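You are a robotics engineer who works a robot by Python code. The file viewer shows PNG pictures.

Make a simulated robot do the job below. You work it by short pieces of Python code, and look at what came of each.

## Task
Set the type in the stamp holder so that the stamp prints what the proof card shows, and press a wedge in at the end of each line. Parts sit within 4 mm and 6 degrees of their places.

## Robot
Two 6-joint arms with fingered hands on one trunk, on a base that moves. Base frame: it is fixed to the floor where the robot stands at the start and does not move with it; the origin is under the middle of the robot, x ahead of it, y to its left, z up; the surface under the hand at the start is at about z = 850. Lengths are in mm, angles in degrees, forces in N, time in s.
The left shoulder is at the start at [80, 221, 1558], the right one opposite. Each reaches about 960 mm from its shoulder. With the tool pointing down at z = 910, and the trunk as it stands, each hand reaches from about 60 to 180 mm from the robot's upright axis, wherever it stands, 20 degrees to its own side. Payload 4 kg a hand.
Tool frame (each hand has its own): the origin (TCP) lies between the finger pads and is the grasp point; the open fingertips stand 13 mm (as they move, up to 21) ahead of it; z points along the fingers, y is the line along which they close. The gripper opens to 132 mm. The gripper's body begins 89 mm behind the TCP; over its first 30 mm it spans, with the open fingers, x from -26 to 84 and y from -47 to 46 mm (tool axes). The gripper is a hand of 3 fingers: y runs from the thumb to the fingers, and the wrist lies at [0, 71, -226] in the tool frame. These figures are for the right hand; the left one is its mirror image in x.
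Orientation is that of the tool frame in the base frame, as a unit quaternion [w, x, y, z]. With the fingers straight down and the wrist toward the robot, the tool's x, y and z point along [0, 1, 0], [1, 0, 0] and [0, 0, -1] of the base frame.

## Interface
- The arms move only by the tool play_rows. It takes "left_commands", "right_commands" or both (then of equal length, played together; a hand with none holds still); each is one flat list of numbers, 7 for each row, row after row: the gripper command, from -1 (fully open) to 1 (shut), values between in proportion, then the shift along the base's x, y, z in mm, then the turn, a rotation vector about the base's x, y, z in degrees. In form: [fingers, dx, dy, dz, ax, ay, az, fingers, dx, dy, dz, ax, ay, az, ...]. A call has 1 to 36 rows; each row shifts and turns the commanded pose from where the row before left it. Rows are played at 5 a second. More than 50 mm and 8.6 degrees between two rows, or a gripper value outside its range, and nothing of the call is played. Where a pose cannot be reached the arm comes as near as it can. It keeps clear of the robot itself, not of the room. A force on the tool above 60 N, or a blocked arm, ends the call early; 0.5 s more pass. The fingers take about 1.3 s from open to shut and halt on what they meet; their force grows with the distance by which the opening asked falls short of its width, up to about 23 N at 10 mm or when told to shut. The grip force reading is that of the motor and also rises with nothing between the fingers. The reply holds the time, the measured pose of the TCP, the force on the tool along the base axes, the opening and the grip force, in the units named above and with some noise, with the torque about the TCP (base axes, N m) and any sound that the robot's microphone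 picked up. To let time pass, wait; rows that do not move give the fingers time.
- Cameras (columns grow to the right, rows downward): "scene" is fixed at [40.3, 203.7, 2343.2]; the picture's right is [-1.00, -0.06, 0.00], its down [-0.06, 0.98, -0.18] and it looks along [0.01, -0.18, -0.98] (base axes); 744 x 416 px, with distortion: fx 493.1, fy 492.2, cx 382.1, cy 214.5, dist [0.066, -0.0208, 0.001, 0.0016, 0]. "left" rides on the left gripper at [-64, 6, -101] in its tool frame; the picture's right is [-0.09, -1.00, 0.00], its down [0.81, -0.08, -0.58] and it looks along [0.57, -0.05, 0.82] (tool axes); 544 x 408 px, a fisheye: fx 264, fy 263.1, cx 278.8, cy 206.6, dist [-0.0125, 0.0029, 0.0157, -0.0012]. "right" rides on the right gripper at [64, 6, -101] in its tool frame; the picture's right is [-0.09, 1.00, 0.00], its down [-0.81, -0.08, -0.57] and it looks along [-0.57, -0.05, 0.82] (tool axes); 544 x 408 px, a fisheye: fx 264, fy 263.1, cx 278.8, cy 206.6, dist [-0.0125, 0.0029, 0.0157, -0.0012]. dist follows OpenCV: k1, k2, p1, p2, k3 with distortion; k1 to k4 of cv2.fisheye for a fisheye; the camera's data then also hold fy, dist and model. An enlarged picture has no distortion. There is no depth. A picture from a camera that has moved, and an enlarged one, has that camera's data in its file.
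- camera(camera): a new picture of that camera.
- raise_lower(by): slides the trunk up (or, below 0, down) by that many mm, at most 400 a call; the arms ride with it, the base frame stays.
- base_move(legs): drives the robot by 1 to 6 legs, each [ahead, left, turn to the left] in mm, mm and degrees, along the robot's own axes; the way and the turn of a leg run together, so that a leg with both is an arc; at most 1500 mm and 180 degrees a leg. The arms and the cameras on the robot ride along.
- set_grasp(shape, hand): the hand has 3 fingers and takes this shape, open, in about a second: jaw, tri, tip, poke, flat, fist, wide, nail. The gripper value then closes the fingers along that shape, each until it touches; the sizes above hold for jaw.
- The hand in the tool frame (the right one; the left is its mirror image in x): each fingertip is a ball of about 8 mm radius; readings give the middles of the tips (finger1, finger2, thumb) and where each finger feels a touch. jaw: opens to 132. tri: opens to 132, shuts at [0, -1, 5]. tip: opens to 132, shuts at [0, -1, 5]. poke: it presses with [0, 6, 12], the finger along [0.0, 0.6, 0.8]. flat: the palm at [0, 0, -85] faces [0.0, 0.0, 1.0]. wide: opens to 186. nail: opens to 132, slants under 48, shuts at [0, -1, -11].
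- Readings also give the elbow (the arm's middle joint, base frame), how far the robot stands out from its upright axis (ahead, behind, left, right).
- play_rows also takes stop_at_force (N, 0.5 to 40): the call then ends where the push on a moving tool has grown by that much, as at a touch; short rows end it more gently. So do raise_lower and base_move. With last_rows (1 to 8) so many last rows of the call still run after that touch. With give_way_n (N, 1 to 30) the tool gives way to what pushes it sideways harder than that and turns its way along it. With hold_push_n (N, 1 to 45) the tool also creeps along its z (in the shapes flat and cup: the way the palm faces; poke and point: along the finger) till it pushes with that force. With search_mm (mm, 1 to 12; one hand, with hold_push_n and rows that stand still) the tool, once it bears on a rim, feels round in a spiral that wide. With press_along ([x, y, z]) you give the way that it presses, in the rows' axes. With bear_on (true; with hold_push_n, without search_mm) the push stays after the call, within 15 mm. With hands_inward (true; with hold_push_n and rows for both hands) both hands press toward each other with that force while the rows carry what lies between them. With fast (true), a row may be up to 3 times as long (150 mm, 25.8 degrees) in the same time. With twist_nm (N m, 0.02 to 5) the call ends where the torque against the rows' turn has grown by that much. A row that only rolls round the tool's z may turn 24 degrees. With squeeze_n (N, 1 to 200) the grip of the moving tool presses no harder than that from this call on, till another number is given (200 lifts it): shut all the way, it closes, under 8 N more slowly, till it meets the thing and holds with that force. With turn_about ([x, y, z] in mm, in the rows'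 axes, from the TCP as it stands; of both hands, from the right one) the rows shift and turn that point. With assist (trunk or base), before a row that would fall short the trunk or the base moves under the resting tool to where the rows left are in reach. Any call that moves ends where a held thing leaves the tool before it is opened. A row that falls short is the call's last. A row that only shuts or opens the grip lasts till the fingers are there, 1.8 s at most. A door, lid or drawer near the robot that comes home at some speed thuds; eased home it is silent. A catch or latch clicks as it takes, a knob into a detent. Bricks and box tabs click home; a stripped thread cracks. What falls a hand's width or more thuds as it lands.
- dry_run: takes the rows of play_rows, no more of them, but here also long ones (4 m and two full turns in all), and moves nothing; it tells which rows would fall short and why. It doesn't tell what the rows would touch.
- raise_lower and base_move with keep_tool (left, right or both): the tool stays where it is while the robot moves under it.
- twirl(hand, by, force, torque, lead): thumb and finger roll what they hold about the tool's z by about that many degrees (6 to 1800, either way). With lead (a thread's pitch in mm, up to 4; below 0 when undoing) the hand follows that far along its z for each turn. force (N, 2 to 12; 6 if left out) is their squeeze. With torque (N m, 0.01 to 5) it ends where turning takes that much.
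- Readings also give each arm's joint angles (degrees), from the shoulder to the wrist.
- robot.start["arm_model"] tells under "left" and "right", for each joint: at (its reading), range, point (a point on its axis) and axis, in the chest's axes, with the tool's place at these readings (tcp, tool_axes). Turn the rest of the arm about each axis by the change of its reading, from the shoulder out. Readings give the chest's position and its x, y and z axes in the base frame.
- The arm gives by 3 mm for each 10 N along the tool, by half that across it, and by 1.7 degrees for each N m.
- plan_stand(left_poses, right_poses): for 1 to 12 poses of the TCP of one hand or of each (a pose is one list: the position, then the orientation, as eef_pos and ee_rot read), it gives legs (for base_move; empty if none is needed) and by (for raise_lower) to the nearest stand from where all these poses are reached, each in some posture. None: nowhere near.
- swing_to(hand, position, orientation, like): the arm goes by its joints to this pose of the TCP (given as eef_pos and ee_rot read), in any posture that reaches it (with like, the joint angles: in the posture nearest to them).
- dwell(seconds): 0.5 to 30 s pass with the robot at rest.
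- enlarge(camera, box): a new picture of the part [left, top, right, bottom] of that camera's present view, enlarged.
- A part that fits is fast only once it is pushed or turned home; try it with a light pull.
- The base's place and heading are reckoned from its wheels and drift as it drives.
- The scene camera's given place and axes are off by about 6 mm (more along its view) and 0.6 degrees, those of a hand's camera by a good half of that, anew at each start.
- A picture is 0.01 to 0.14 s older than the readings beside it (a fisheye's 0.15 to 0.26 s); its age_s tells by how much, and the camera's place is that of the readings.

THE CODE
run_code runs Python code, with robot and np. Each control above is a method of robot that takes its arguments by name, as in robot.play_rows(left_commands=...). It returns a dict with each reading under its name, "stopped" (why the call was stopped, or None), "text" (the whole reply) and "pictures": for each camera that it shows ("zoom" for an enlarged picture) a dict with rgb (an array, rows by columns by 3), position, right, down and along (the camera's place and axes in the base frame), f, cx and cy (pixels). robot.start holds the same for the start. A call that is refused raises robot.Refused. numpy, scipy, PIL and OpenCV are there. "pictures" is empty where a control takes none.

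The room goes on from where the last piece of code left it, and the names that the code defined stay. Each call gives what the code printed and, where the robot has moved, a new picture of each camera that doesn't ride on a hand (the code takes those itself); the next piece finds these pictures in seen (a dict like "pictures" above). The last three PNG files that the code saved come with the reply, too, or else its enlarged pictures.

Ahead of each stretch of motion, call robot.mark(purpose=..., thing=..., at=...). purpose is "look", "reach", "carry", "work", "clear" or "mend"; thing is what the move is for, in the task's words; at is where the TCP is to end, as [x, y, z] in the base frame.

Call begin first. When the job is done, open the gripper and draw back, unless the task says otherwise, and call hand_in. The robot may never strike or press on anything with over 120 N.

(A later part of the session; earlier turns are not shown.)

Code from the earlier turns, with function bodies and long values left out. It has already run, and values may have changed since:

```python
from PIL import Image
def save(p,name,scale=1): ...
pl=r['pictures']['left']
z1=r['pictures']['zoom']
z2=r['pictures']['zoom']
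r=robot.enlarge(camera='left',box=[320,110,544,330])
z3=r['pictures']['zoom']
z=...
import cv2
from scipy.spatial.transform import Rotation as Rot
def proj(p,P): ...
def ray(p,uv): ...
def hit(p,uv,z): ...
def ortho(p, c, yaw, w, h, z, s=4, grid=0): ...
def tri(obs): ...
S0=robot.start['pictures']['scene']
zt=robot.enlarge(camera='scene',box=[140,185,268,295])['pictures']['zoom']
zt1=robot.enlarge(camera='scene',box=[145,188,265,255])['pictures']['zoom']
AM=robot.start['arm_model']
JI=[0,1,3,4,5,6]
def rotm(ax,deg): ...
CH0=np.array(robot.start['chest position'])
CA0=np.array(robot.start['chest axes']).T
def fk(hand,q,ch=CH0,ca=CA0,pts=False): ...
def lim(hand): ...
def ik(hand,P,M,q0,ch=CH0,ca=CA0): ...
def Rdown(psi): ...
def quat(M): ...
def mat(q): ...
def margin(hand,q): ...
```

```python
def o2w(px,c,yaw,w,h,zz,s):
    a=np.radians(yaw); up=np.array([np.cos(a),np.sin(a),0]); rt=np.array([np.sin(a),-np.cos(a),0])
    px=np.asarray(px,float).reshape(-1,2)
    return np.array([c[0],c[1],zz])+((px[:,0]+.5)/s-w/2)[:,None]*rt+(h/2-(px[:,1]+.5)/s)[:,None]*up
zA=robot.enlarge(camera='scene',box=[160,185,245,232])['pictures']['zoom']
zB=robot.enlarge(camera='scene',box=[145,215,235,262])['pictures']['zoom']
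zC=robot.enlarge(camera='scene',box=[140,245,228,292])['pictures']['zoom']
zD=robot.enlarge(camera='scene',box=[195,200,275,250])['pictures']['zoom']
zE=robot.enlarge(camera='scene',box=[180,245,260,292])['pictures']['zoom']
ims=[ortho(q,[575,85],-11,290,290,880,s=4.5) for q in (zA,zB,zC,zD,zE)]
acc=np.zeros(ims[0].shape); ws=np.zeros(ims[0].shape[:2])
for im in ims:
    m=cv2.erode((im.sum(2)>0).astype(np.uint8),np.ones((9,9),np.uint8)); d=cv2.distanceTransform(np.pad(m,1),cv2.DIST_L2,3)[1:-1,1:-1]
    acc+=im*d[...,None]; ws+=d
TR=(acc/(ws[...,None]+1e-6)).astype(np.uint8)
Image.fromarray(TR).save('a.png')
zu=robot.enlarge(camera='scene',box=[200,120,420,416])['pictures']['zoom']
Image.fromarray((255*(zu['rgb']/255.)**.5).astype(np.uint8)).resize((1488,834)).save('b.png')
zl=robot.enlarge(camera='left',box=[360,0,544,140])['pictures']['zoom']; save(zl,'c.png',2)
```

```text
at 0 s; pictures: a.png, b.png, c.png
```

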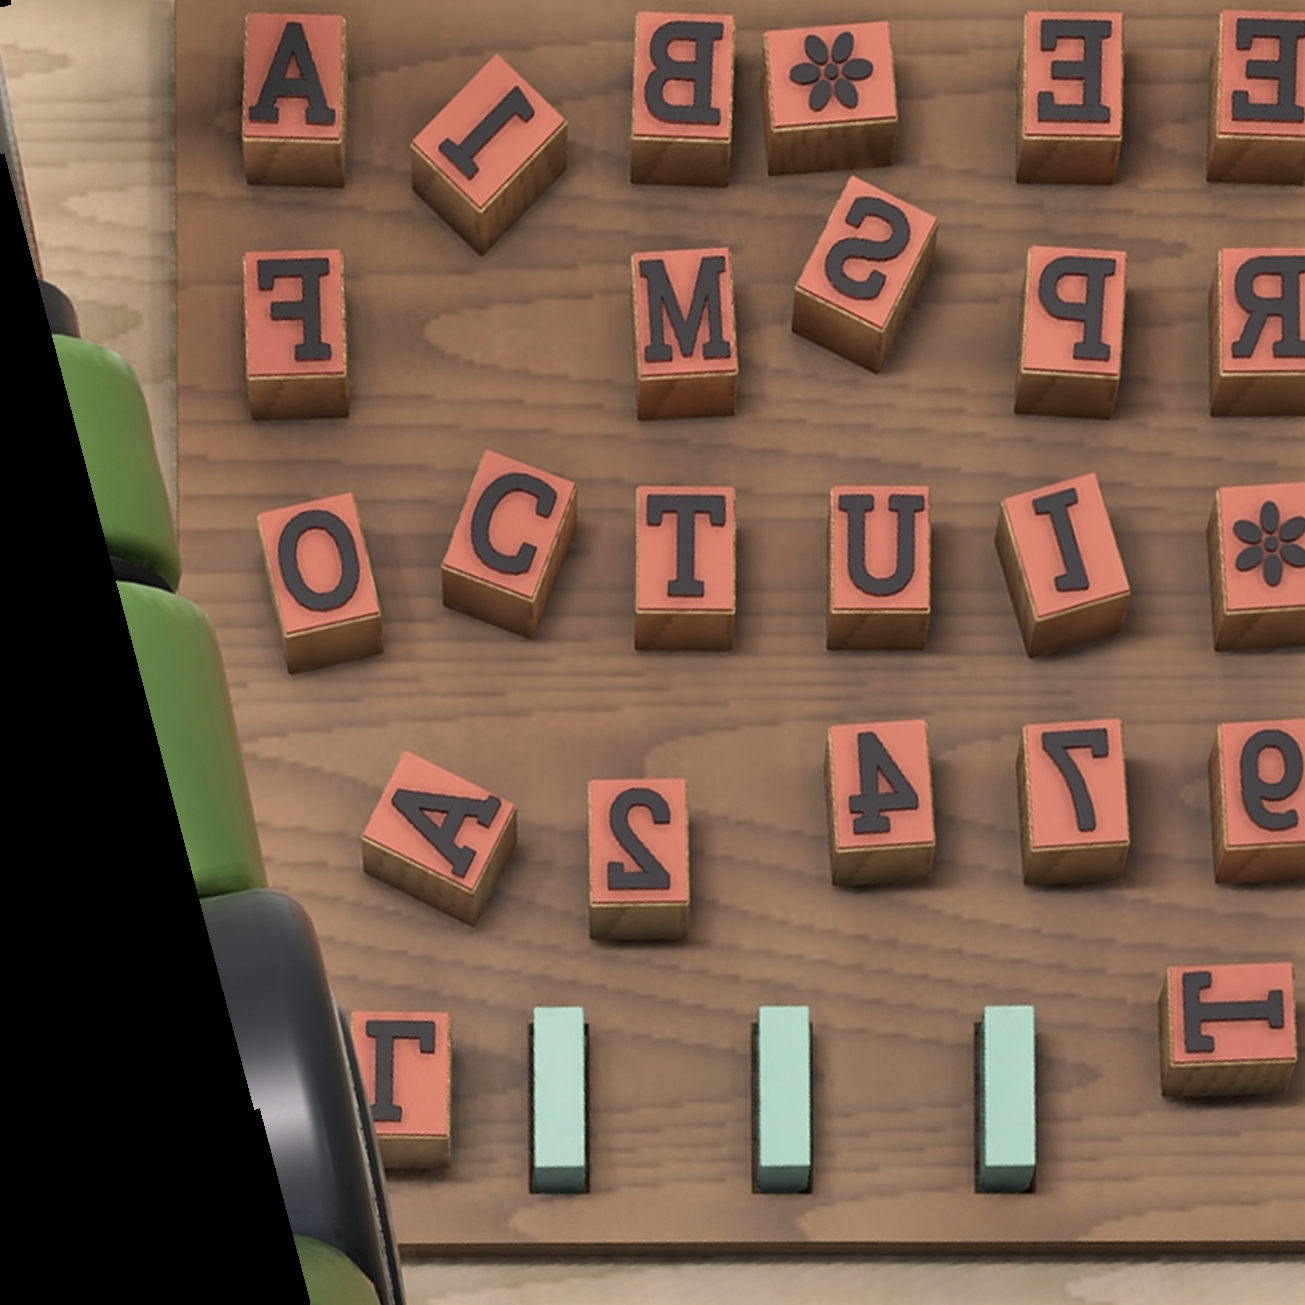

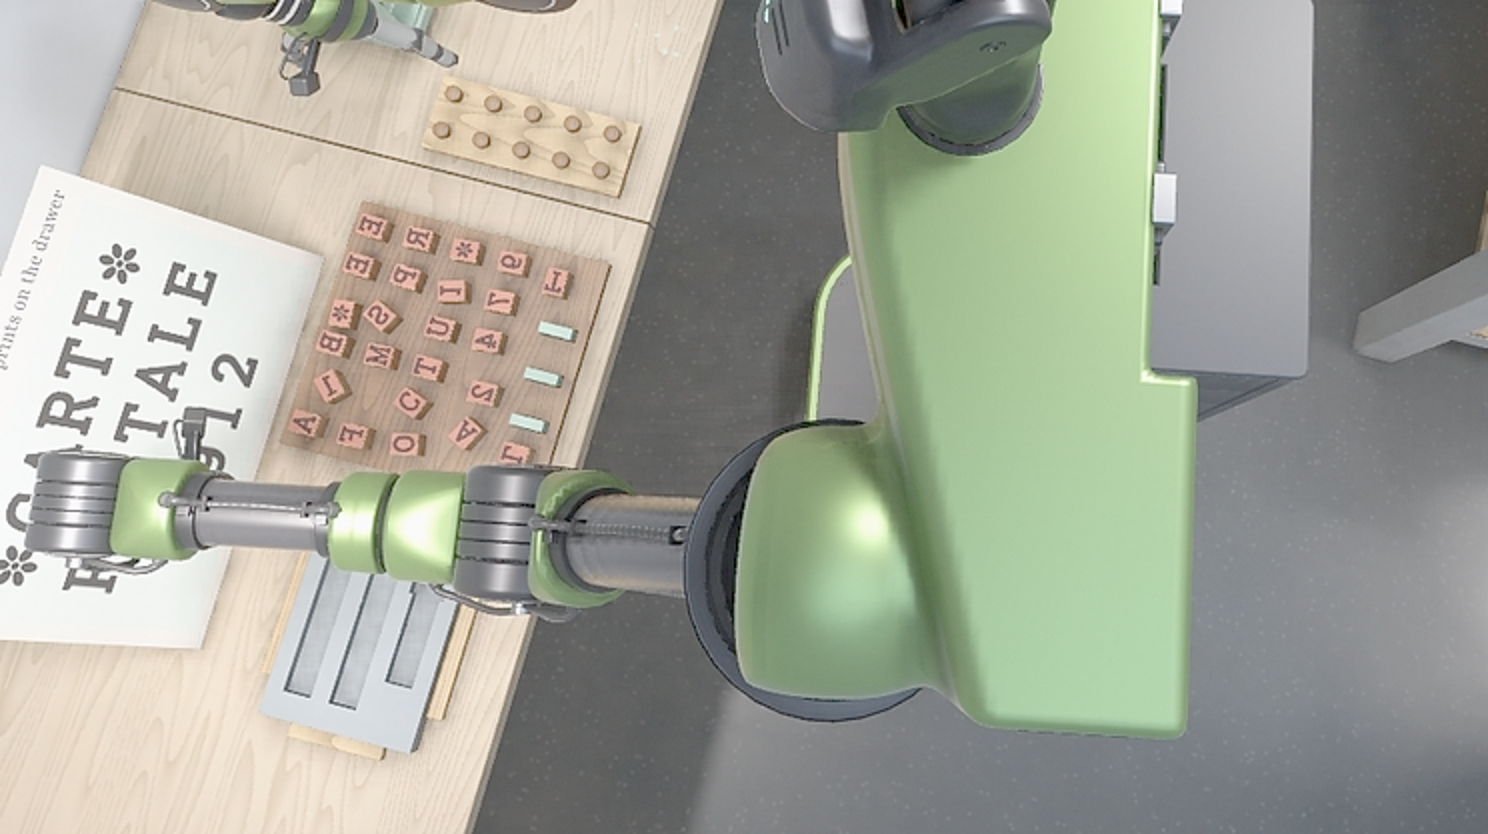

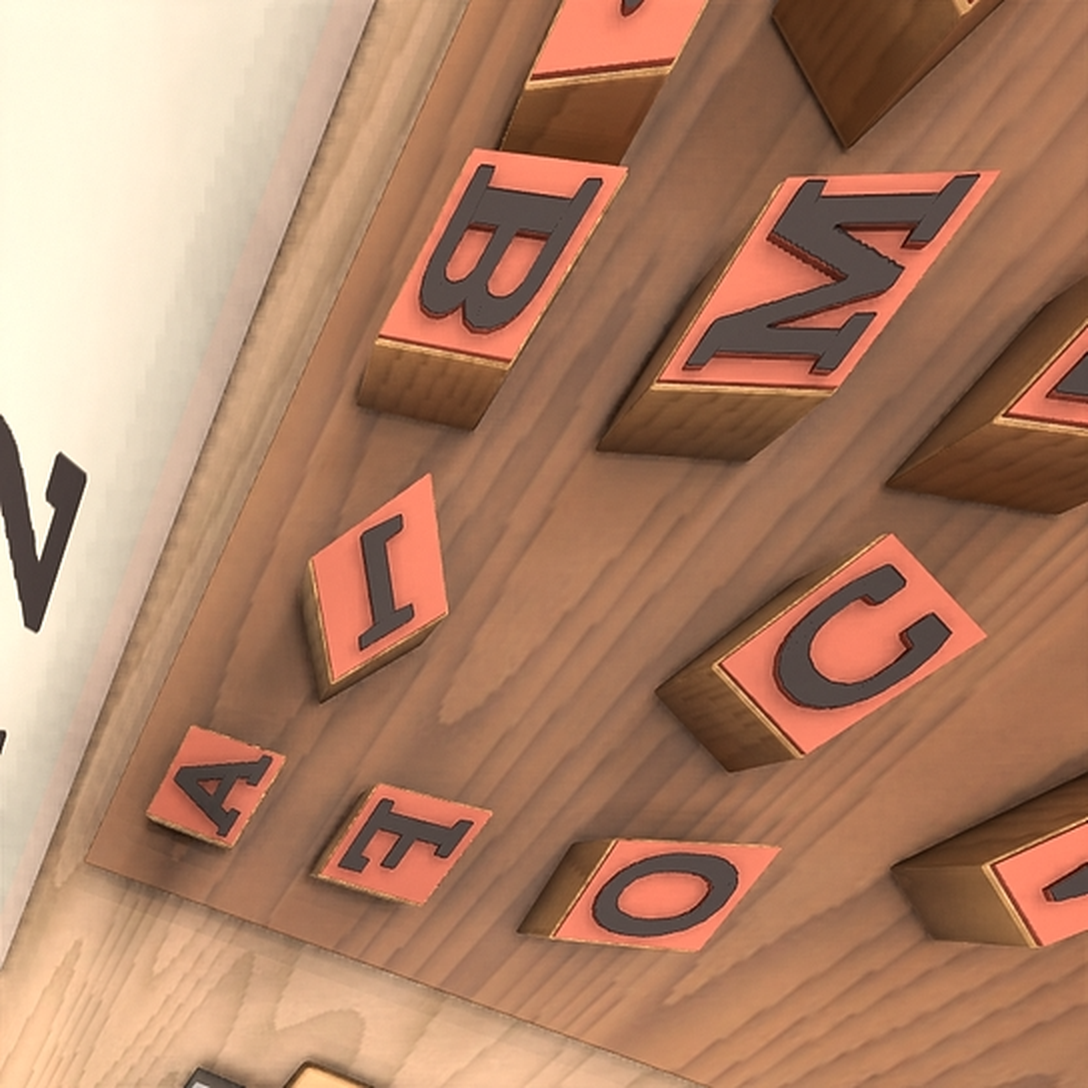

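```python
TC=([570,75],-11,300,300,880,4.5)
def mosaic(ps,spec):
    ims=[ortho(q,*spec[:5],s=spec[5]) for q in ps]
    acc=np.zeros(ims[0].shape); ws=np.zeros(ims[0].shape[:2])
    for im in ims:
        m=cv2.erode((im.sum(2)>0).astype(np.uint8),np.ones((9,9),np.uint8)); d=cv2.distanceTransform(np.pad(m,1),cv2.DIST_L2,3)[1:-1,1:-1]
        acc+=im*d[...,None]; ws+=d
    return (acc/(ws[...,None]+1e-6)).astype(np.uint8)
TC=([578,65],-11,310,310,880,4.2)
TR=mosaic((zA,zB,zC,zD,zE),TC)
def redmask(im):
    f=im.astype(float); return ((f[...,0]>185)&(f[...,0]-f[...,1]>65)&(f[...,1]-f[...,2]<32)).astype(np.uint8)
m=cv2.morphologyEx(redmask(TR),cv2.MORPH_OPEN,np.ones((2,2),np.uint8))
cs,_=cv2.findContours(cv2.morphologyEx(m,cv2.MORPH_CLOSE,np.ones((5,5),np.uint8)),cv2.RETR_EXTERNAL,cv2.CHAIN_APPROX_NONE)
vis=TR.copy(); found=[]
for c in cs:
    (cx,cy),(w,h),an=cv2.minAreaRect(c)
    if w*h<3000: continue
    if w>h: w,h,an=h,w,an-90
    P=o2w([cx,cy],*TC)[0]; found.append((P,w/TC[5],h/TC[5],-11-an))
    cv2.polylines(vis,[cv2.boxPoints(((cx,cy),(w,h),an)).astype(np.int32)],True,(0,255,0),1); cv2.putText(vis,str(len(found)-1),(int(cx)-70,int(cy)-50),0,.8,(255,255,0),2)
for i,f in enumerate(found): print(i,f[0],np.round(f[1:],1))
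Image.fromarray(vis).save('a.png')
# S close up
def boxat(cam_p,P,half):
    u=proj(cam_p,P); return [float(u[0]-half),float(u[1]-half),float(u[0]+half),float(u[1]+half)]
zs=robot.enlarge(camera='left',box=[175,65,255,130])['pictures']['zoom']; save(zs,'b.png',1.5)
```

```text
0 [493.75 157.54 880.  ] [ 20.7  27.1 -11. ]
1 [471.63 -26.5  880.  ] [ 20.8  27.  -99. ]
2 [534.39  95.78 880.  ] [ 21.   26.9 -10.2]
3 [548.94 140.48 880.  ] [20.9 22.1 52.4]
4 [528.36  -2.25 880.  ] [21.  26.9 -7.2]
5 [536.46  40.32 880.  ] [21.  26.9 -7. ]
6 [520.31 -44.72 880.  ] [20.9 26.8 -7.6]
7 [585.94  30.96 880.  ] [ 20.7  22.6 -11. ]
8 [608.5  153.78 880.  ] [21.1 27.   1.9]
9 [596.19  73.11 880.  ] [ 20.7  26.7 -11. ]
10 [591.43  29.89 880.  ] [  20.    20.7 -101. ]
11 [571.88 -54.54 880.  ] [20.9 27.  -7.3]
12 [580.77 -10.05 880.  ] [21.  27.   5.5]
13 [608.96 110.6  880.  ] [ 20.9  26.9 -31.8]
14 [664.19 148.46 880.  ] [21.  26.8 -9.3]
15 [650.19  62.99 880.  ] [20.9 22.2 -7.4]
16 [623.53 -64.35 880.  ] [ 21.   27.  -10.2]
17 [631.61 -21.86 880.  ] [ 21.   27.  -14.7]
18 [653.1  21.  880. ] [ 20.9  26.9 -37.6]
19 [695.56  98.43 880.  ] [ 20.9  26.9 -54.9]
20 [693.44  21.31 880.  ] [ 21.   27.1 -96.2]
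21 [716.62 133.01 880.  ] [ 10.   22.6 -11. ]
22 [699.49  53.54 880.  ] [ 21.   27.  -13.2]
23 [683.27 -31.7  880.  ] [ 21.   27.  -11.9]
24 [675.11 -74.14 880.  ] [ 20.9  26.9 -12.8]
at 0 s; pictures: a.png, b.png
```

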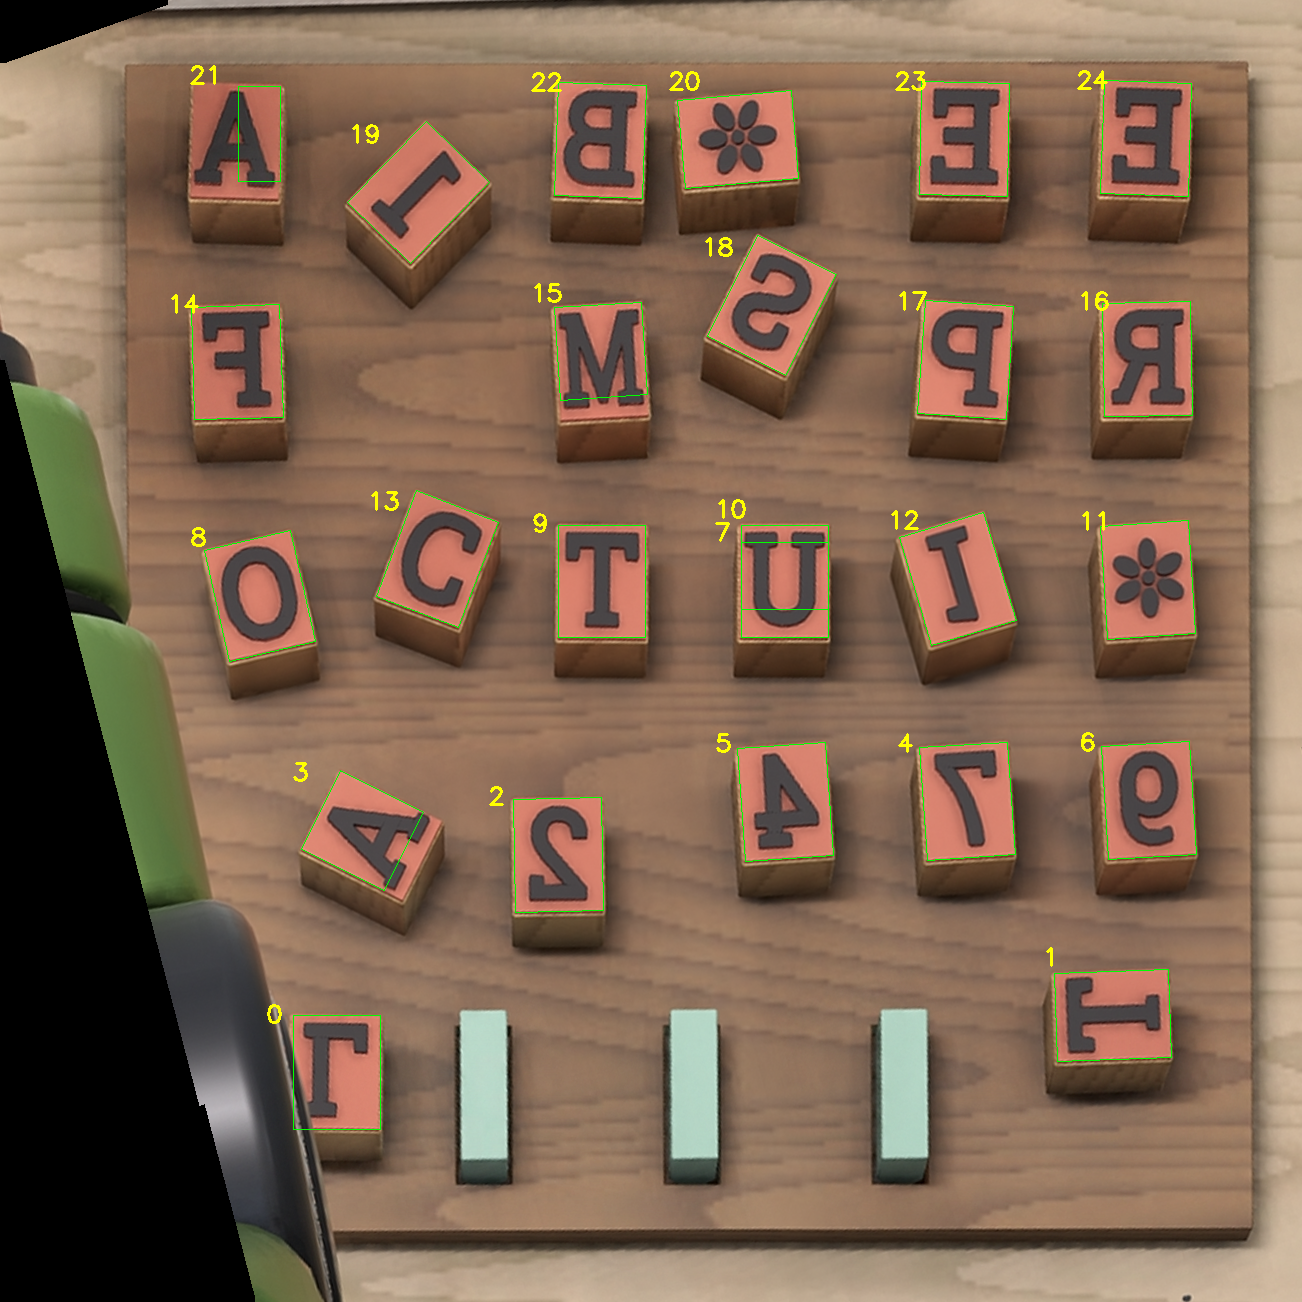

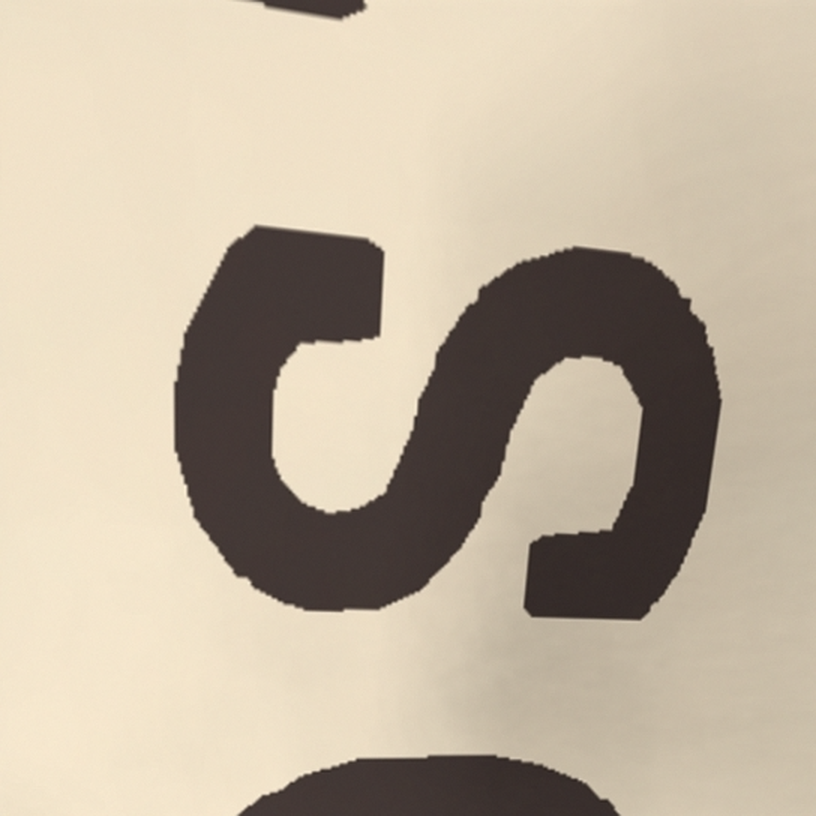

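```python
# scene-based piece list: x,y,direction of the letter's top
PC0={'L':(493.8,157.7,169),'T2':(471.6,-26.5,81),'2':(534.4,95.8,-10.2),'A2':(547.7,138.8,52.4),'9':(520.3,-44.7,-7.6),'O':(608.5,153.8,1.9),'T1':(596.2,73.1,-11),
'Fb':(571.9,-54.5,-7.3),'1b':(580.8,-10,185.5),'C':(609,110.6,148.2),'R':(623.5,-64.4,-10.2),'P':(631.6,-21.9,-14.7),'S':(653.1,21,-37.6),'1a':(695.6,98.4,-54.9),
'Fa':(693.4,21.3,83.8),'E1':(683.3,-31.7,-11.9),'E2':(675.1,-74.1,-12.8),'A1':(715.6,138.6,-11.5)}
for i,px in enumerate([[484,1084],[694,1083],[903,1083]]):
    P=o2w(px,*TC)[0]; PC0['W%d'%(i+1)]=(P[0],P[1],-11)
OFF=np.array([-12,-8])
UP=np.array([np.cos(np.radians(-11)),np.sin(np.radians(-11))]); RT=np.array([UP[1],-UP[0]])
H0=np.array([687,410.5])+OFF  # closed end, line 1
def slot(l,k): return H0-UP*48.3*l+RT*(11+22*k+(33 if l==2 else 0))
LINES=[['Fa','E1','T1','R','A1','C','Fb','W1'],['E2','L','A2','T2','S','O','P','W2'],['2','1a','9','1b','W3']]
# analytic IK in chest axes
def geom(hand):
    m=AM[hand]; q=np.zeros(6); P,M,PP=fk(hand,q,np.zeros(3),np.eye(3),True)
    return dict(S=PP[1],E=PP[2],W=PP[4],P=P,M=M)
G={h:geom(h) for h in ('left','right')}
print(G)
def axes0(hand):
    m=AM[hand]; R=np.eye(3); A=[]
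    for k,j in enumerate(JI):
        A.append(R@np.array(m['axis'][j])); R=R@rotm(m['axis'][j],-m['at'][j])
    return np.array(A)
print(axes0('left'),axes0('right'))
```

```text
{'left': {'S': array([ 74.1, 220.9,   0.4]), 'E': array([ 113.45,  220.92, -374.4 ]), 'W': array([  76.79,  220.96, -716.64]), 'P': array([ 168.47,  220.96, -934.58]), 'M': array([[ 0.  ,  0.76,  0.65],
       [ 1.  , -0.  , -0.  ],
       [ 0.  ,  0.65, -0.76]])}, 'right': {'S': array([  74.1, -220.8,    0.4]), 'E': array([ 113.47, -220.78, -374.37]), 'W': array([  76.74, -220.79, -716.63]), 'P': array([ 168.31, -220.81, -934.59]), 'M': array([[ 0.  ,  0.76,  0.65],
       [ 1.  , -0.  , -0.  ],
       [-0.  ,  0.65, -0.76]])}}
[[-0.  0.  1.]
 [-0. -1.  0.]
 [-0. -1.  0.]
 [-0. -0.  1.]
 [-0. -1. -0.]
 [-0. -0.  1.]] [[ 0.  0. -1.]
 [-0. -1.  0.]
 [-0. -1.  0.]
 [ 0.  0. -1.]
 [-0. -1.  0.]
 [ 0. -0. -1.]]
at 0 s; pictures: none, as the robot has not moved
```

```python
def Rz(d): return rotm([0,0,1],d)
def aik(hand,P,M,ch=CH0,ca=np.eye(3)):
    g=G[hand]; s=1 if hand=='left' else -1
    P=ca.T@(np.asarray(P,float)-ch); M=ca.T@M
    Rt=M@g['M'].T; W=P+Rt@(g['W']-g['P']); d=W-g['S']
    q1=np.arctan2(d[1],d[0]); r=np.hypot(d[0],d[1])
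    a=g['E']-g['S']; b=g['W']-g['E']; la=np.hypot(a[0],a[2]); lb=np.hypot(b[0],b[2]); a0=np.arctan2(a[0],-a[2]); b0=np.arctan2(b[0],-b[2])
    D=np.hypot(r,d[2]); c=(D*D-la*la-lb*lb)/(2*la*lb)
    if abs(c)>1: return None
    be=np.arccos(c); q4=be-(b0-a0); q2=np.arctan2(r,-d[2])-np.arctan2(lb*np.sin(be),la+lb*np.cos(be))-a0
    t=-(q2+q4); Ra=np.array([[np.cos(q1),-np.sin(q1),0],[np.sin(q1),np.cos(q1),0],[0,0,1]])@np.array([[np.cos(t),0,np.sin(t)],[0,1,0],[-np.sin(t),0,np.cos(t)]])
    X=Ra.T@Rt
    be2=np.arccos(np.clip(X[2,2],-1,1)); al=np.arctan2(X[1,2],X[0,2]); ga=np.arctan2(X[2,1],-X[2,0])
    return np.degrees([s*q1,q2,q4,s*al,-be2,s*ga])
print(aik('left',[630,330,885],Rdown(124),CH0+[0,0,-150]))
LIM=lim('left')
def marg(q):
    if q is None: return -99
    m=np.minimum(q-LIM[:,0],LIM[:,1]-q); m[2]=(q[2]-20)/2; return min(m.min(),(-q[4]-20))
def evalstand(hand,bx,by,hd,dz,verbose=False):
    ca=Rz(hd); ch=np.array([bx,by,1558.5+dz])+ca@[6,0,0]
    tot=0; worst=99; prev=None; out=[]
    for l,line in enumerate(LINES):
        for k,n in enumerate(line):
            x,y,u=PC0[n]; pk=np.array([x,y])+OFF; pp=slot(l,k); opts=[]
            offs=[90,-90] if n=='Fa' else [0,180]
            for o in offs:
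              for sym in ([0,180] if n in('Fa','Fb','O','W1','W2','W3') else [0]):
                qs=[aik(hand,[pk[0],pk[1],zz],Rdown(u+o+sym),ch,ca) for zz in (880,920)]+[aik(hand,[pp[0],pp[1],zz],Rdown(-11+o),ch,ca) for zz in (885,920)]
                mm=min(marg(q) for q in qs)
                c=abs(qs[0][5]-qs[2][5]) if mm>-50 else 999
                opts.append((mm,c,o,qs[0],qs[2]))
            ok=[q for q in opts if q[0]>4]
            b=min(ok,key=lambda q:q[1]+(abs(q[3][5]-prev) if prev is not None else 0)) if ok else max(opts,key=lambda q:q[0])
            worst=min(worst,b[0])
            if b[0]>-50:
                tot+=b[1]+(abs(b[3][5]-prev) if prev is not None else 0); prev=b[4][5]
            if verbose: print(n,round(b[0],1),b[2],None if b[3] is None else b[3].round(0),None if b[4] is None else b[4].round(0))
            if worst<-3 and not verbose: return worst,9999
    return worst,tot
import time; t0=time.time(); res=[]
for hand in ('left','right'):
  for sx in range(0,330,40):
    for sy in range(-350,700,50):
      for dz in (25,-25,-75,-125,-175,-250):
        by=sy-(221 if hand=='left' else -221)
        if (403-12)-(np.array([sx,by])@UP)<170: continue
        w,t=evalstand(hand,sx,by,0,dz)
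        if w>0: res.append((round(t),round(w,1),hand,sx,by,dz))
print(time.time()-t0,len(res)); 
for r_ in sorted(res)[:40]: print(r_)
```

```text
[ 18.1   25.08  75.11  38.42 -87.76 108.69]
10.543646812438965 1
(3235, np.float64(0.8), 'right', 240, 121, -25)
at 0 s; pictures: none, as the robot has not moved
```

```python
for st in [('right',240,121,0,-25),('left',220,-50,0,25),('right',0,0,0,-200),('right',120,100,0,-100)]:
    print(st); print(evalstand(*st,verbose=True))
```

```text
('right', 240, 121, 0, -25)
Fa 13.7 -90 [ -23.  -10.   97.  -23.  -53. -143.] [-51.  29.  47.  26. -43. 138.]
E1 9.8 180 [ -15.  -13.  100.  -22.  -52. -145.] [-60.  34.  40. -42. -65. -93.]
T1 14.5 180 [ -43.  -17.  104.  -35.  -64. -117.] [-59.  28.  49. -41. -68. -97.]
R 17.6 180 [ -10.  -23.  108.  -18.  -48. -152.] [-58.  24.  56. -40. -69. -99.]
A1 21.3 180 [ -38.    3.   84.  -34.  -62. -121.] [ -58.   20.   63.  -40.  -70. -102.]
C 8.0 0 [-48.  -9.  96. -40. -81. -96.] [ -43.   30.   45.   32. -101.   53.]
Fb 21.4 180 [ -15.  -31.  112.  -20.  -46. -148.] [ -55.   12.   73.  -39.  -71. -105.]
W1 28.7 180 [-70. -21. 106. -40. -81. -94.] [ -54.    9.   77.  -38.  -71. -107.]
E2 7.6 180 [  -7.  -16.  102.  -17.  -49. -154.] [-65.  36.  35. -43. -67. -88.]
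L 0.8 180 [ -46.   -8.   95.   35. -109.   62.] [-65.  30.  46. -42. -70. -92.]
A2 0.9 180 [-45. -20. 106.   6. -46. 170.] [-64.  25.  54. -41. -72. -94.]
T2 20.5 180 [  2. -38. 116.  41. -76.  87.] [-64.  21.  61. -40. -74. -96.]
S 23.4 180 [ -30.  -11.   98.  -39.  -74. -105.] [-63.  17.  67. -40. -75. -98.]
O 26.0 180 [ -50.   -9.   97.  -33.  -62. -123.] [ -62.   13.   72.  -40.  -75. -100.]
P 28.4 180 [ -21.  -20.  106.  -27.  -54. -135.] [ -61.    9.   77.  -39.  -76. -101.]
W2 30.5 180 [-68. -28. 111. -40. -77. -94.] [ -60.    6.   81.  -39.  -76. -103.]
2 17.0 180 [ -56.  -21.  106.  -39.  -72. -105.] [-70.  25.  54. -41. -76. -90.]
1a 20.5 180 [-38.   4.  82. -40. -89. -86.] [-69.  21.  61. -41. -77. -92.]
9 23.5 180 [ -26.  -37.  115.  -29.  -47. -133.] [-69.  17.  67. -40. -78. -94.]
1b 9.8 0 [ -23.  -28.  111.  -16.  -45. -155.] [ -52.   21.   60.   36. -100.   64.]
W3 28.5 180 [-64. -35. 115. -41. -72. -95.] [-68.   9.  77. -40. -80. -96.]
(np.float64(0.7927957551506495), np.float64(3235.205160178784))
('left', 220, -50, 0, 25)
Fa 18.5 -90 [ -26.   -3.   82.  -19.  -42. -151.] [  23.    3.   76.  -38.  -60. -110.]
E1 20.5 180 [ -33.   -1.   80.  -20.  -42. -148.] [ 35.  -0.  80.  35. -55. 119.]
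T1 9.6 180 [ -23.  -20.   97.  -13.  -38. -160.] [ 33.  -3.  83.  34. -54. 122.]
R 27.6 180 [ -44.   -5.   84.  -29.  -48. -133.] [ 30.  -5.  85.  33. -52. 125.]
A1 1.7 180 [ -4.  -5.  84.   7. -39. 169.] [ 27.  -7.  87.  31. -51. 128.]
C -5.1 0 [ -7. -19.  97.  23. -42. 143.] [  13.   11.   67.  -17. -114.  -26.]
Fb 27.3 180 [ -50.  -11.   90.  -34.  -52. -123.] [ 21. -11.  91.  27. -47. 135.]
W1 10.2 180 [ -22.  -37.  106.  -14.  -30. -159.] [ 17. -13.  92.  25. -45. 140.]
E2 23.8 180 [ -39.    2.   77.  -24.  -44. -141.] [ 44.  -2.  82.  38. -60. 112.]
L -0.0 0 [ -4. -37. 106.   9. -30. 167.] [  27.   11.   66.  -25. -109.  -39.]
A2 33.8 180 [-27. -23.  99. -42. -72. -89.] [ 39.  -8.  88.  36. -57. 116.]
T2 -2.0 180 [ -62.   -8.   87.  -25. -111.  -40.] [ 36. -10.  90.  35. -55. 119.]
S 13.5 180 [-22.  -9.  88.  15. -41. 156.] [ 33. -13.  92.  34. -54. 121.]
O 4.8 180 [  -7.  -21.   98.   -9.  -37. -166.] [ 30. -15.  94.  33. -51. 125.]
P 20.8 180 [ -36.   -9.   88.  -20.  -43. -148.] [ 26. -17.  96.  31. -49. 128.]
W2 20.4 180 [ -44.  -35.  105.  -33.  -40. -127.] [ 22. -19.  97.  29. -47. 133.]
2 14.2 180 [ -25.  -29.  103.  -16.  -35. -155.] [ 47. -11.  90.  39. -62. 108.]
1a 31.3 180 [ -4.  -4.  83.  37. -57. 114.] [ 45. -13.  93.  38. -60. 110.]
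9 35.2 180 [ -57.  -17.   95.  -37.  -55. -115.] [ 42. -16.  95.  38. -58. 112.]
1b -3.2 180 [ -28.    3.   75.   23. -112.   36.] [ 39. -19.  97.  37. -56. 115.]
W3 30.6 180 [ -59.  -30.  103.  -38.  -51. -113.] [ 36. -21.  99.  36. -53. 118.]
(np.float64(-5.085446017697791), np.float64(7344.554970258473))
('right', 0, 0, 0, -200)
Fa -99 90 [ -24.   34.   68.  -21.  -68. -147.] None
E1 -99 0 None None
T1 -99 0 [ -25.   45.   49.   28. -125.   46.] None
R -99 0 [ -13.   40.   57.   20. -133.   32.] None
A1 -99 0 None None
C -99 0 [ -38.   34.   69.  -37.  -87. -113.] None
Fb -99 0 [ -15.   31.   72.   22. -140.   35.] None
W1 -99 0 [ -35.   30.   74.   37. -129.   63.] None
E2 -99 0 [ -11.   54.   32.   18. -122.   28.] None
L -99 0 [ -49.   21.   88.  -34.  -87. -125.] None
A2 -99 0 [ -39.   47.   45.  -11. -131.  -17.] None
T2 -99 0 [ -33.   15.   97.  -42. -134.  -72.] None
S -99 0 [ -17.   47.   44.   35. -113.   62.] None
O -99 0 None None
P -99 0 [ -16.   44.   51.   25. -128.   40.] None
W2 8.6 180 [ -44.   11.  104.  -32.  -89. -132.] [ -47.   51.   37.  -36.  -69. -114.]
2 -99 0 [ -30.   35.   66.   33. -129.   55.] None
1a -99 0 None None
9 -99 0 [ -18.   24.   85.   27. -143.   42.] None
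1b -99 0 [ -25.   15.   98.  -13.  -75. -161.] None
W3 6.7 180 [ -40.    5.  111.  -30.  -88. -136.] [ -52.   53.   33.  -38.  -71. -109.]
(-99, np.float64(66.0794076065625))
('right', 120, 100, 0, -100)
Fa -99 90 [ -19.    8.   90.  -18.  -62. -151.] None
E1 -99 0 [  -7.   26.   64.   15. -128.   24.] None
T1 3.8 180 [ -32.   -2.  101.  -28.  -71. -134.] [ -51.   47.   28.  -41.  -61. -102.]
R 10.7 180 [ -10.   -5.  105.  -15.  -62. -157.] [ -50.   40.   41.  -38.  -65. -108.]
A1 15.2 180 [ -31.   20.   74.  -29.  -65. -131.] [ -49.   35.   50.  -37.  -67. -111.]
C -6.6 180 [ -22.   17.   78.   36. -116.   64.] [ -48.   31.   58.  -36.  -69. -114.]
Fb 13.0 180 [ -13.  -13.  113.  -15.  -62. -157.] [ -46.   27.   64.  -35.  -70. -117.]
W1 24.6 180 [ -51.   -9.  109.  -35.  -80. -118.] [ -45.   24.   69.  -34.  -71. -119.]
E2 -99 0 [  -2.   24.   67.   13. -130.   20.] None
L -13.2 180 [ -36.    8.   90.   34. -123.   60.] [-56.  47.  29. -41. -64. -99.]
A2 11.2 180 [-34.  -5. 105.  14. -62. 159.] [ -55.   39.   43.  -39.  -68. -104.]
T2 15.8 180 [ -4. -21. 119.  39. -88. 105.] [ -54.   34.   52.  -38.  -71. -107.]
S 19.5 180 [ -25.    6.   92.  -36.  -79. -117.] [ -53.   30.   59.  -37.  -73. -110.]
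O 22.6 180 [ -39.    6.   93.  -25.  -67. -140.] [ -52.   26.   65.  -37.  -74. -112.]
P 24.2 180 [ -17.   -2.  102.  -22.  -66. -145.] [ -51.   22.   71.  -36.  -75. -114.]
W2 27.9 180 [ -46.  -16.  115.  -34.  -77. -122.] [ -50.   19.   76.  -36.  -76. -116.]
2 13.2 180 [ -41.   -7.  107.  -32.  -75. -127.] [ -59.   37.   46.  -40.  -73. -101.]
1a 17.5 180 [-31.  22.  71. -40. -90. -95.] [ -59.   32.   55.  -39.  -75. -104.]
9 18.7 180 [ -18.  -20.  118.  -18.  -62. -151.] [ -58.   28.   62.  -38.  -77. -106.]
1b 3.8 0 [ -18.  -11.  110.   -9.  -61. -166.] [ -44.   39.   44.   33. -105.   58.]
W3 26.8 180 [ -40.  -22.  120.  -32.  -72. -126.] [ -56.   21.   74.  -37.  -79. -111.]
(-99, np.float64(2676.9959216915045))
at 0 s; pictures: none, as the robot has not moved
```

```python
def marg(q):
    if q is None: return -99
    m=np.minimum(q-LIM[:,0],LIM[:,1]-q); m[2]=(q[2]-16)/2; return min(m.min(),(-q[4]-20))
res=[]
for sx in range(260,420,20):
  for sy in range(-200,20,20):
    for dz in (25,0,-25,-50):
        hd=35; b=np.array([sx,sy,0])-Rz(hd)@[80,-221,0]
        w,t=evalstand('right',b[0],b[1],hd,dz)
        if w>2: res.append((round(w,1),round(t),sx,sy,dz,b[:2].round(0)))
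res.sort(key=lambda r:-r[0])
for r_ in res[:30]: print(r_)
# card geometry
print('card bottom',hit(S0,[[111,351],[158,210]],850))
```

```text
(np.float64(5.8), 2503, 400, -120, -25, array([208.,  15.]))
(np.float64(5.7), 2485, 400, -140, -25, array([208.,  -5.]))
(np.float64(5.7), 2486, 400, -120, 0, array([208.,  15.]))
(np.float64(5.4), 2535, 400, -100, 0, array([208.,  35.]))
(np.float64(5.2), 2676, 400, -120, -50, array([208.,  15.]))
(np.float64(4.8), 2498, 400, -160, -50, array([208., -25.]))
(np.float64(4.8), 2513, 400, -100, 25, array([208.,  35.]))
(np.float64(4.7), 2697, 400, -100, -25, array([208.,  35.]))
(np.float64(4.2), 2496, 400, -140, -50, array([208.,  -5.]))
(np.float64(3.8), 2685, 380, -140, -50, array([188.,  -5.]))
(np.float64(3.5), 3007, 320, -80, -25, array([128.,  55.]))
(np.float64(3.4), 2737, 400, -100, -50, array([208.,  35.]))
(np.float64(2.8), 3264, 320, -80, 0, array([128.,  55.]))
(np.float64(2.8), 3286, 340, -60, 25, array([148.,  75.]))
(np.float64(2.5), 3048, 300, -80, -50, array([108.,  55.]))
(np.float64(2.5), 3296, 360, -60, 25, array([168.,  75.]))
(np.float64(2.3), 3162, 340, -80, 25, array([148.,  55.]))
(np.float64(2.1), 3060, 340, -60, 0, array([148.,  75.]))
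(np.float64(2.1), 2534, 380, -140, -25, array([188.,  -5.]))
(np.float64(2.1), 2549, 380, -120, 0, array([188.,  15.]))
(np.float64(2.1), 2611, 400, -80, 25, array([208.,  55.]))
card bottom [[811.05 374.96 850.  ]
 [741.79 -43.83 850.  ]]
at 0 s; pictures: none, as the robot has not moved
```

```python
PK1=np.array(PC0['E2'][:2])+OFF
robot.mark(purpose='reach',thing='type E',at=[float(PK1[0]),float(PK1[1]),880])
r=robot.set_grasp(shape='tip',hand='right'); print(r['text'])
p=robot.camera(camera='right')['pictures']['right']; save(p,'a.png',2)
# height of the green box near the right hand, from scene and hand camera
zg=robot.enlarge(camera='scene',box=[90,0,250,160])['pictures']['zoom']; save(zg,'b.png',1.5)
```

```text
time: 0.9
left_eef_pos: [728.7, 221.1, 1027.2]
left_ee_rot: [0.174, 0.685, 0.686, 0.174]
left_contact_force: [0.9, 0.3, 0.1]
left_moment: [0.02, 0.0, 0.0]
left_grip_width: 132.1
left_grasp_force: 0.0
left_shape: jaw
left_fingertips: [[-11.6, 74.3, 4.7], [12.2, 74.0, 5.0], [0.1, -75.4, 4.1]]
left_joint angles: [0.0, 36.7, 0.0, 56.6, 0.0, -104.6, 0.0]
left_elbow: [336.3, 220.7, 1280.8]
right_eef_pos: [638.6, -240.2, 986.3]
right_ee_rot: [-0.001, 0.707, 0.707, -0.002]
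right_contact_force: [-0.6, 0.7, -0.9]
right_moment: [0.01, 0.02, 0.0]
right_grip_width: 132.0
right_grasp_force: 0.1
right_shape: tip
right_fingertips: [[12.2, 73.9, 4.5], [-12.5, 74.1, 4.9], [-1.1, -75.7, 4.3]]
right_joint angles: [1.8, 47.4, 0.0, 28.7, -1.3, -116.1, -1.9]
right_elbow: [381.9, -231.4, 1329.6]
trunk travel left (down, up): [-811.0, 29.0]
robot x, y, heading: [-1.0, 2.0, -0.2]
stands out: [807.0, 290.0, 292.0, 295.0]
chest position: [5.1, 0.6, 1558.5]
chest axes: [[1.0, 0.0, -0.0038], [0.0, 1.0, 0.0], [0.0038, 0.0, 1.0]]
at 1 s; pictures: scene, a.png, b.png
```

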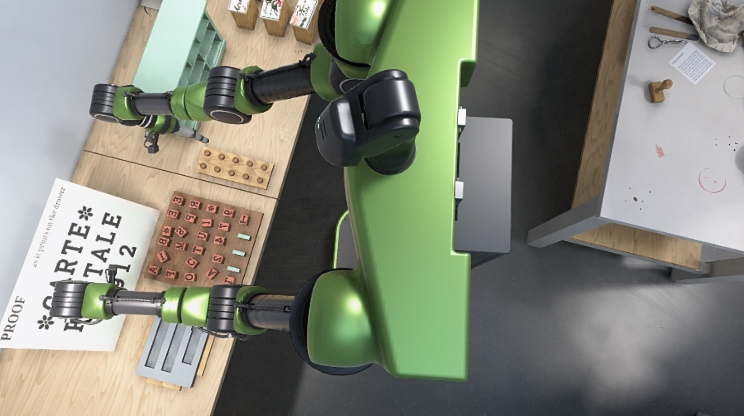

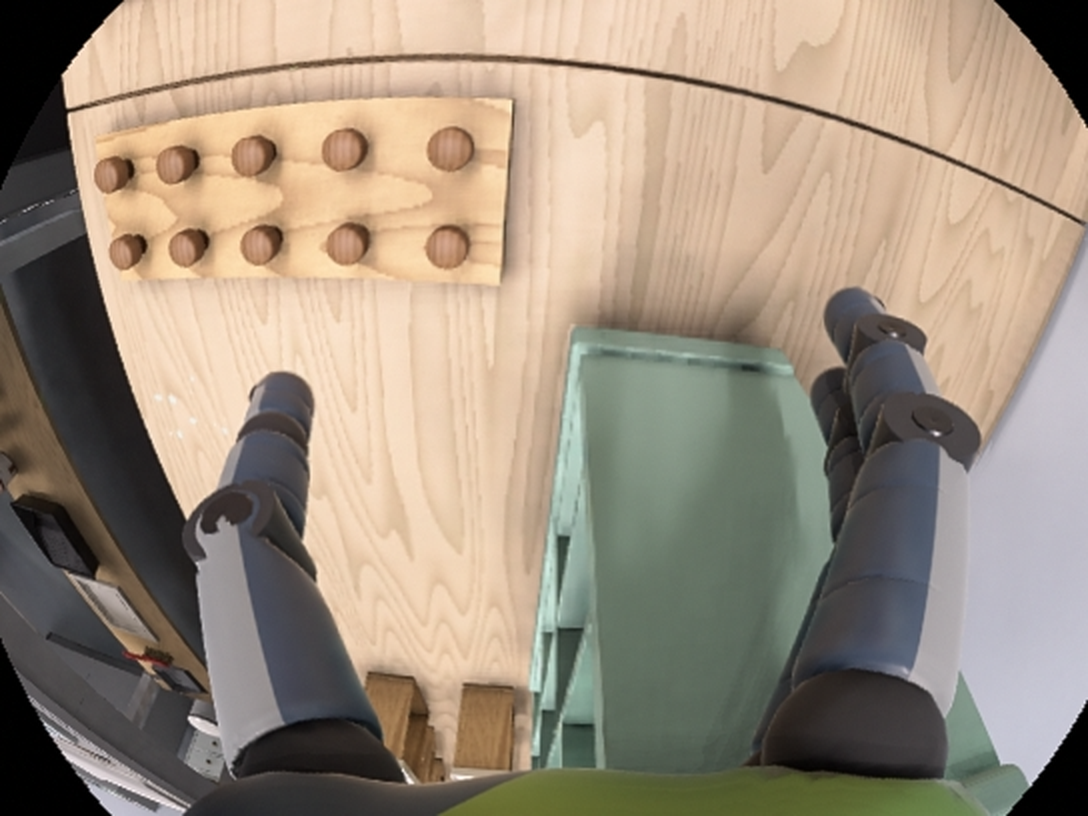

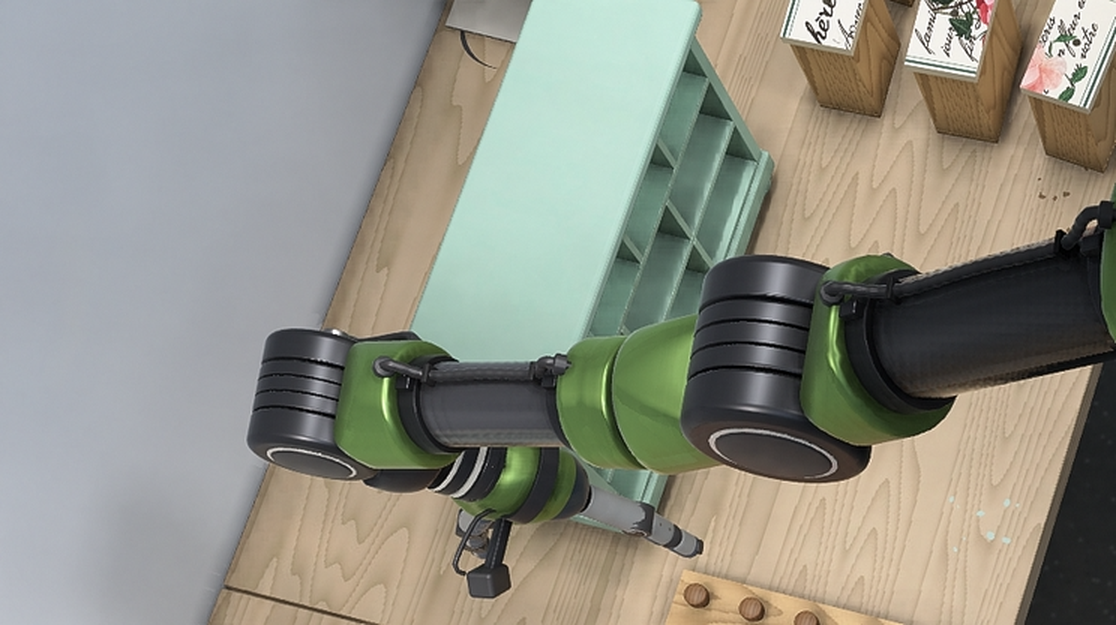

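```python
ST={'r':r}
def upd(r):
    if 'right_eef_pos' in r: ST['r']=r
    return r
def pose(h='right'):
    r=ST['r']; return np.array(r[h+'_eef_pos'],float),mat(r[h+'_ee_rot'])
def yaw_of(M): return np.degrees(np.arctan2(M[1,1],M[0,1]))
def chest():
    r=ST['r']; return np.array(r['chest position'],float),np.array(r['chest axes'],float).T
def gcmd(w): return float(np.clip(1-w/66.,-1,1))
def torows(P0,M0,Ps,Ms,gs):
    out=[]; p,m=P0,M0
    for P,M,g in zip(Ps,Ms,gs):
        out+=[float(g)]+[float(v) for v in (P-p)]+[float(v) for v in np.degrees(Rot.from_matrix(M@m.T).as_rotvec())]; p,m=P,M
    return out
def rowmax(rows):
    a=np.array(rows).reshape(-1,7); return len(a),np.linalg.norm(a[:,1:4],axis=1).max().round(1),np.linalg.norm(a[:,4:],axis=1).max().round(2)
def ease(n,a=.2):
    t=np.linspace(0,1,400); v=np.minimum(1,np.minimum(t/a,(1-t)/a)); s=np.cumsum(v); s=(s-s[0])/(s[-1]-s[0])
    return np.interp(np.arange(1,n+1)/n,t,s)
def sm(x): x=np.clip(x,0,1); return x*x*(3-2*x)
def brief(r,h='right'):
    print('t',r['time'],'stop',r['stopped'],'pos',r[h+'_eef_pos'],'yaw',round(yaw_of(mat(r[h+'_ee_rot'])),1),'zax',mat(r[h+'_ee_rot'])[:,2].round(3).tolist(),'F',r[h+'_contact_force'],'w',r[h+'_grip_width'],'gf',r[h+'_grasp_force'],'q',r[h+'_joint angles'],'tips',r[h+'_fingertips'])
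n=25; s=ease(n,.15)
P0,M0=pose('right'); P1=np.array([600,-30,990.])
sp=sm(np.arange(1,n+1)/n*1.0)*.4+.6*sm(np.arange(1,n+1)/8)
Ps=[P0+(P1-P0)*a for a in sp]; Ms=[Rdown(167*a) for a in s]
gs=[gcmd(132+(38-132)*min(1,(i+1)/10)) for i in range(n)]
RR=torows(P0,M0,Ps,Ms,gs)
L0,LM0=pose('left'); L1=np.array([470,290,1090.]); LM1=rotm([0,1,0],-12)@LM0
sl=ease(n,.4)
LR=torows(L0,LM0,[L0+(L1-L0)*a for a in sl],[rotm([0,1,0],-12*a)@LM0 for a in sl],[-1]*n)
print(rowmax(RR),rowmax(LR)); print(aik('left',L1,LM1),aik('right',P1,Rdown(167)))
for i in range(0,n,2): print(Ps[i].round(0),round(167*s[i]),aik('right',Ps[i],Ms[i]).round(0))
print(robot.dry_run(left_commands=LR,right_commands=RR)['text'])
```

```text
(25, np.float64(26.6), np.float64(7.86)) (25, np.float64(18.3), np.float64(0.8))
[  12.95   -8.24  125.68    0.12 -117.19  -12.82] [ -24.52   17.86   78.48  -25.74  -64.88 -138.05]
[ 638. -234.  986.] 1 [   1.   51.   22.   -2. -112.   -2.]
[ 631. -197.  987.] 10 [  -3.   46.   30.   -5. -116.   -7.]
[ 621. -145.  988.] 25 [ -10.   43.   36.  -11. -118.  -17.]
[ 613. -103.  989.] 41 [ -15.   42.   39.  -18. -117.  -28.]
[611. -89. 989.] 56 [ -18.   39.   44.  -26. -114.  -42.]
[609. -80. 989.] 72 [ -21.   36.   50.  -32. -110.  -56.]
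[607. -70. 989.] 88 [ -23.   32.   55.  -37. -104.  -69.]
[605. -60. 989.] 103 [-24.  29.  61. -40. -97. -82.]
[604. -50. 990.] 119 [-25.  26.  66. -40. -89. -94.]
[602. -42. 990.] 135 [ -26.   23.   71.  -38.  -81. -107.]
[601. -36. 990.] 151 [ -25.   20.   75.  -34.  -73. -121.]
[600. -32. 990.] 163 [ -25.   18.   78.  -28.  -67. -134.]
[600. -30. 990.] 167 [ -25.   18.   78.  -26.  -65. -138.]
left hand would fall short: row 13, 15 (row 13: joint 5 at its end (1 is at the shoulder); short by 20.0 mm and 0.0 degrees; no clear posture reaches the last pose from here; it does with the base 100.0 mm ahead and 0.0 to the left; it does with the tool turned by [8.0, -11.0, 7.0] degrees about the base axes; with assist the robot looks for a place from which the rows are in reach)
right hand would fall short: row 2, 3, 4, 5, 7 (row 2: joint 5 at its end (1 is at the shoulder); short by 16.0 mm and 3.0 degrees; another posture of the arm reaches the last pose; with assist the robot looks for a place from which the rows are in reach)
left fingertips at the last pose, as now bent (base frame): [[528.0, 278.0, 1136.0], [528.0, 302.0, 1136.0], [414.0, 290.0, 1039.0]]
right fingertips at the last pose, as now bent (base frame): [[522.0, -25.0, 987.0], [527.0, -1.0, 987.0], [670.0, -47.0, 987.0]]
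at 1 s; pictures: scene
```

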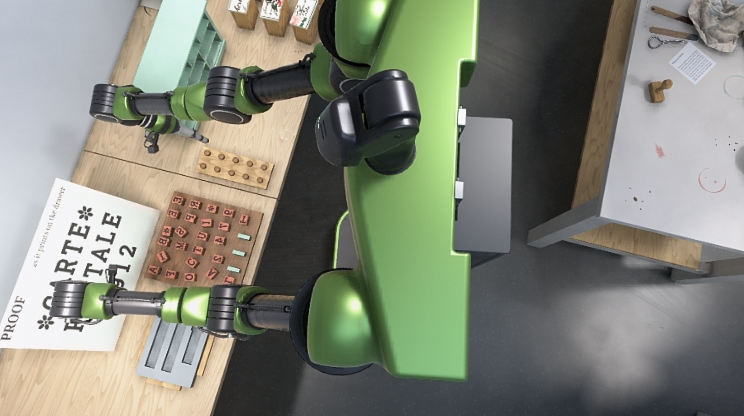

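```python
def fkcorr(h='right'):
    ch,ca=chest(); q=np.array(ST['r'][h+'_joint angles'])[JI]; P,M=fk(h,q,ch,ca); return ch+(pose(h)[0]-P),ca
def lean(P,M,t,h='right',cc=None):
    ch,ca=cc if cc is not None else fkcorr(h); S=ch+ca@G[h]['S']; d=P-S; ax=np.array([d[1],-d[0],0]); return rotm(ax,t)@M
def needlean(P,M,cc,h='right',j6=-109,j4=15):
    for t in range(0,50):
        q=aik(h,P,lean(P,M,t,h,cc),*cc)
        if q is not None and q[4]>=j6 and q[2]>=j4: return t
    return 50
def addlean(Ps,Ms,rate=2.5,h='right',j6=-109):
    cc=fkcorr(h); n=len(Ps); t=np.array([needlean(P,M,cc,h,j6) for P,M in zip(Ps,Ms)],float)
    if t.max()==0: return Ms,t
    e=np.array([max(t[j]-rate*abs(i-j) for j in range(n)) for i in range(n)]); e=np.maximum(e,0)
    e=np.minimum(e,np.minimum(np.arange(1,n+1),np.arange(n-1,-1,-1))*rate*1.6)
    return [lean(P,M,a,h,cc) for P,M,a in zip(Ps,Ms,e)],e
n=26; s=ease(n,.13)
sp=sm(np.arange(1,n+1)/n*1.0)*.4+.6*sm(np.arange(1,n+1)/8)
Ps=[P0+(P1-P0)*a for a in sp]; Ms,e=addlean(Ps,[Rdown(167*a) for a in s],2); print(e)
gs=[gcmd(132+(38-132)*min(1,(i+1)/10)) for i in range(n)]
RR=torows(P0,M0,Ps,Ms,gs)
L1=np.array([470,290,1040.]); sl=ease(n,.4)
LR=torows(L0,LM0,[L0+(L1-L0)*a for a in sl],[rotm([0,1,0],-18*a)@LM0 for a in sl],[-1]*n)
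print(rowmax(RR),rowmax(LR)); print(aik('left',L1,rotm([0,1,0],-18)@LM0))
print(robot.dry_run(left_commands=LR,right_commands=RR)['text'])
```

```text
[ 3.2  6.4  9.6 12.8 16.  19.2 22.4 24.  22.  20.  18.  16.  14.  12.  10.   8.   6.   4.   2.   0.   0.   0.   0.   0.   0.   0. ]
(26, np.float64(26.4), np.float64(8.0)) (26, np.float64(17.2), np.float64(1.15))
[  13.95  -14.32  120.58    1.58 -100.18  -13.52]
right hand would fall short: row 1, 2, 3, 4, 5, 6, 7, 8 (row 1: joint 5 at its end (1 is at the shoulder); short by 5.0 mm and 3.0 degrees; another posture of the arm reaches the last pose; with assist the robot looks for a place from which the rows are in reach)
left fingertips at the last pose, as now bent (base frame): [[523.0, 278.0, 1091.0], [523.0, 302.0, 1091.0], [420.0, 290.0, 984.0]]
right fingertips at the last pose, as now bent (base frame): [[522.0, -25.0, 986.0], [527.0, -1.0, 986.0], [669.0, -46.0, 987.0]]
at 1 s; pictures: scene
```

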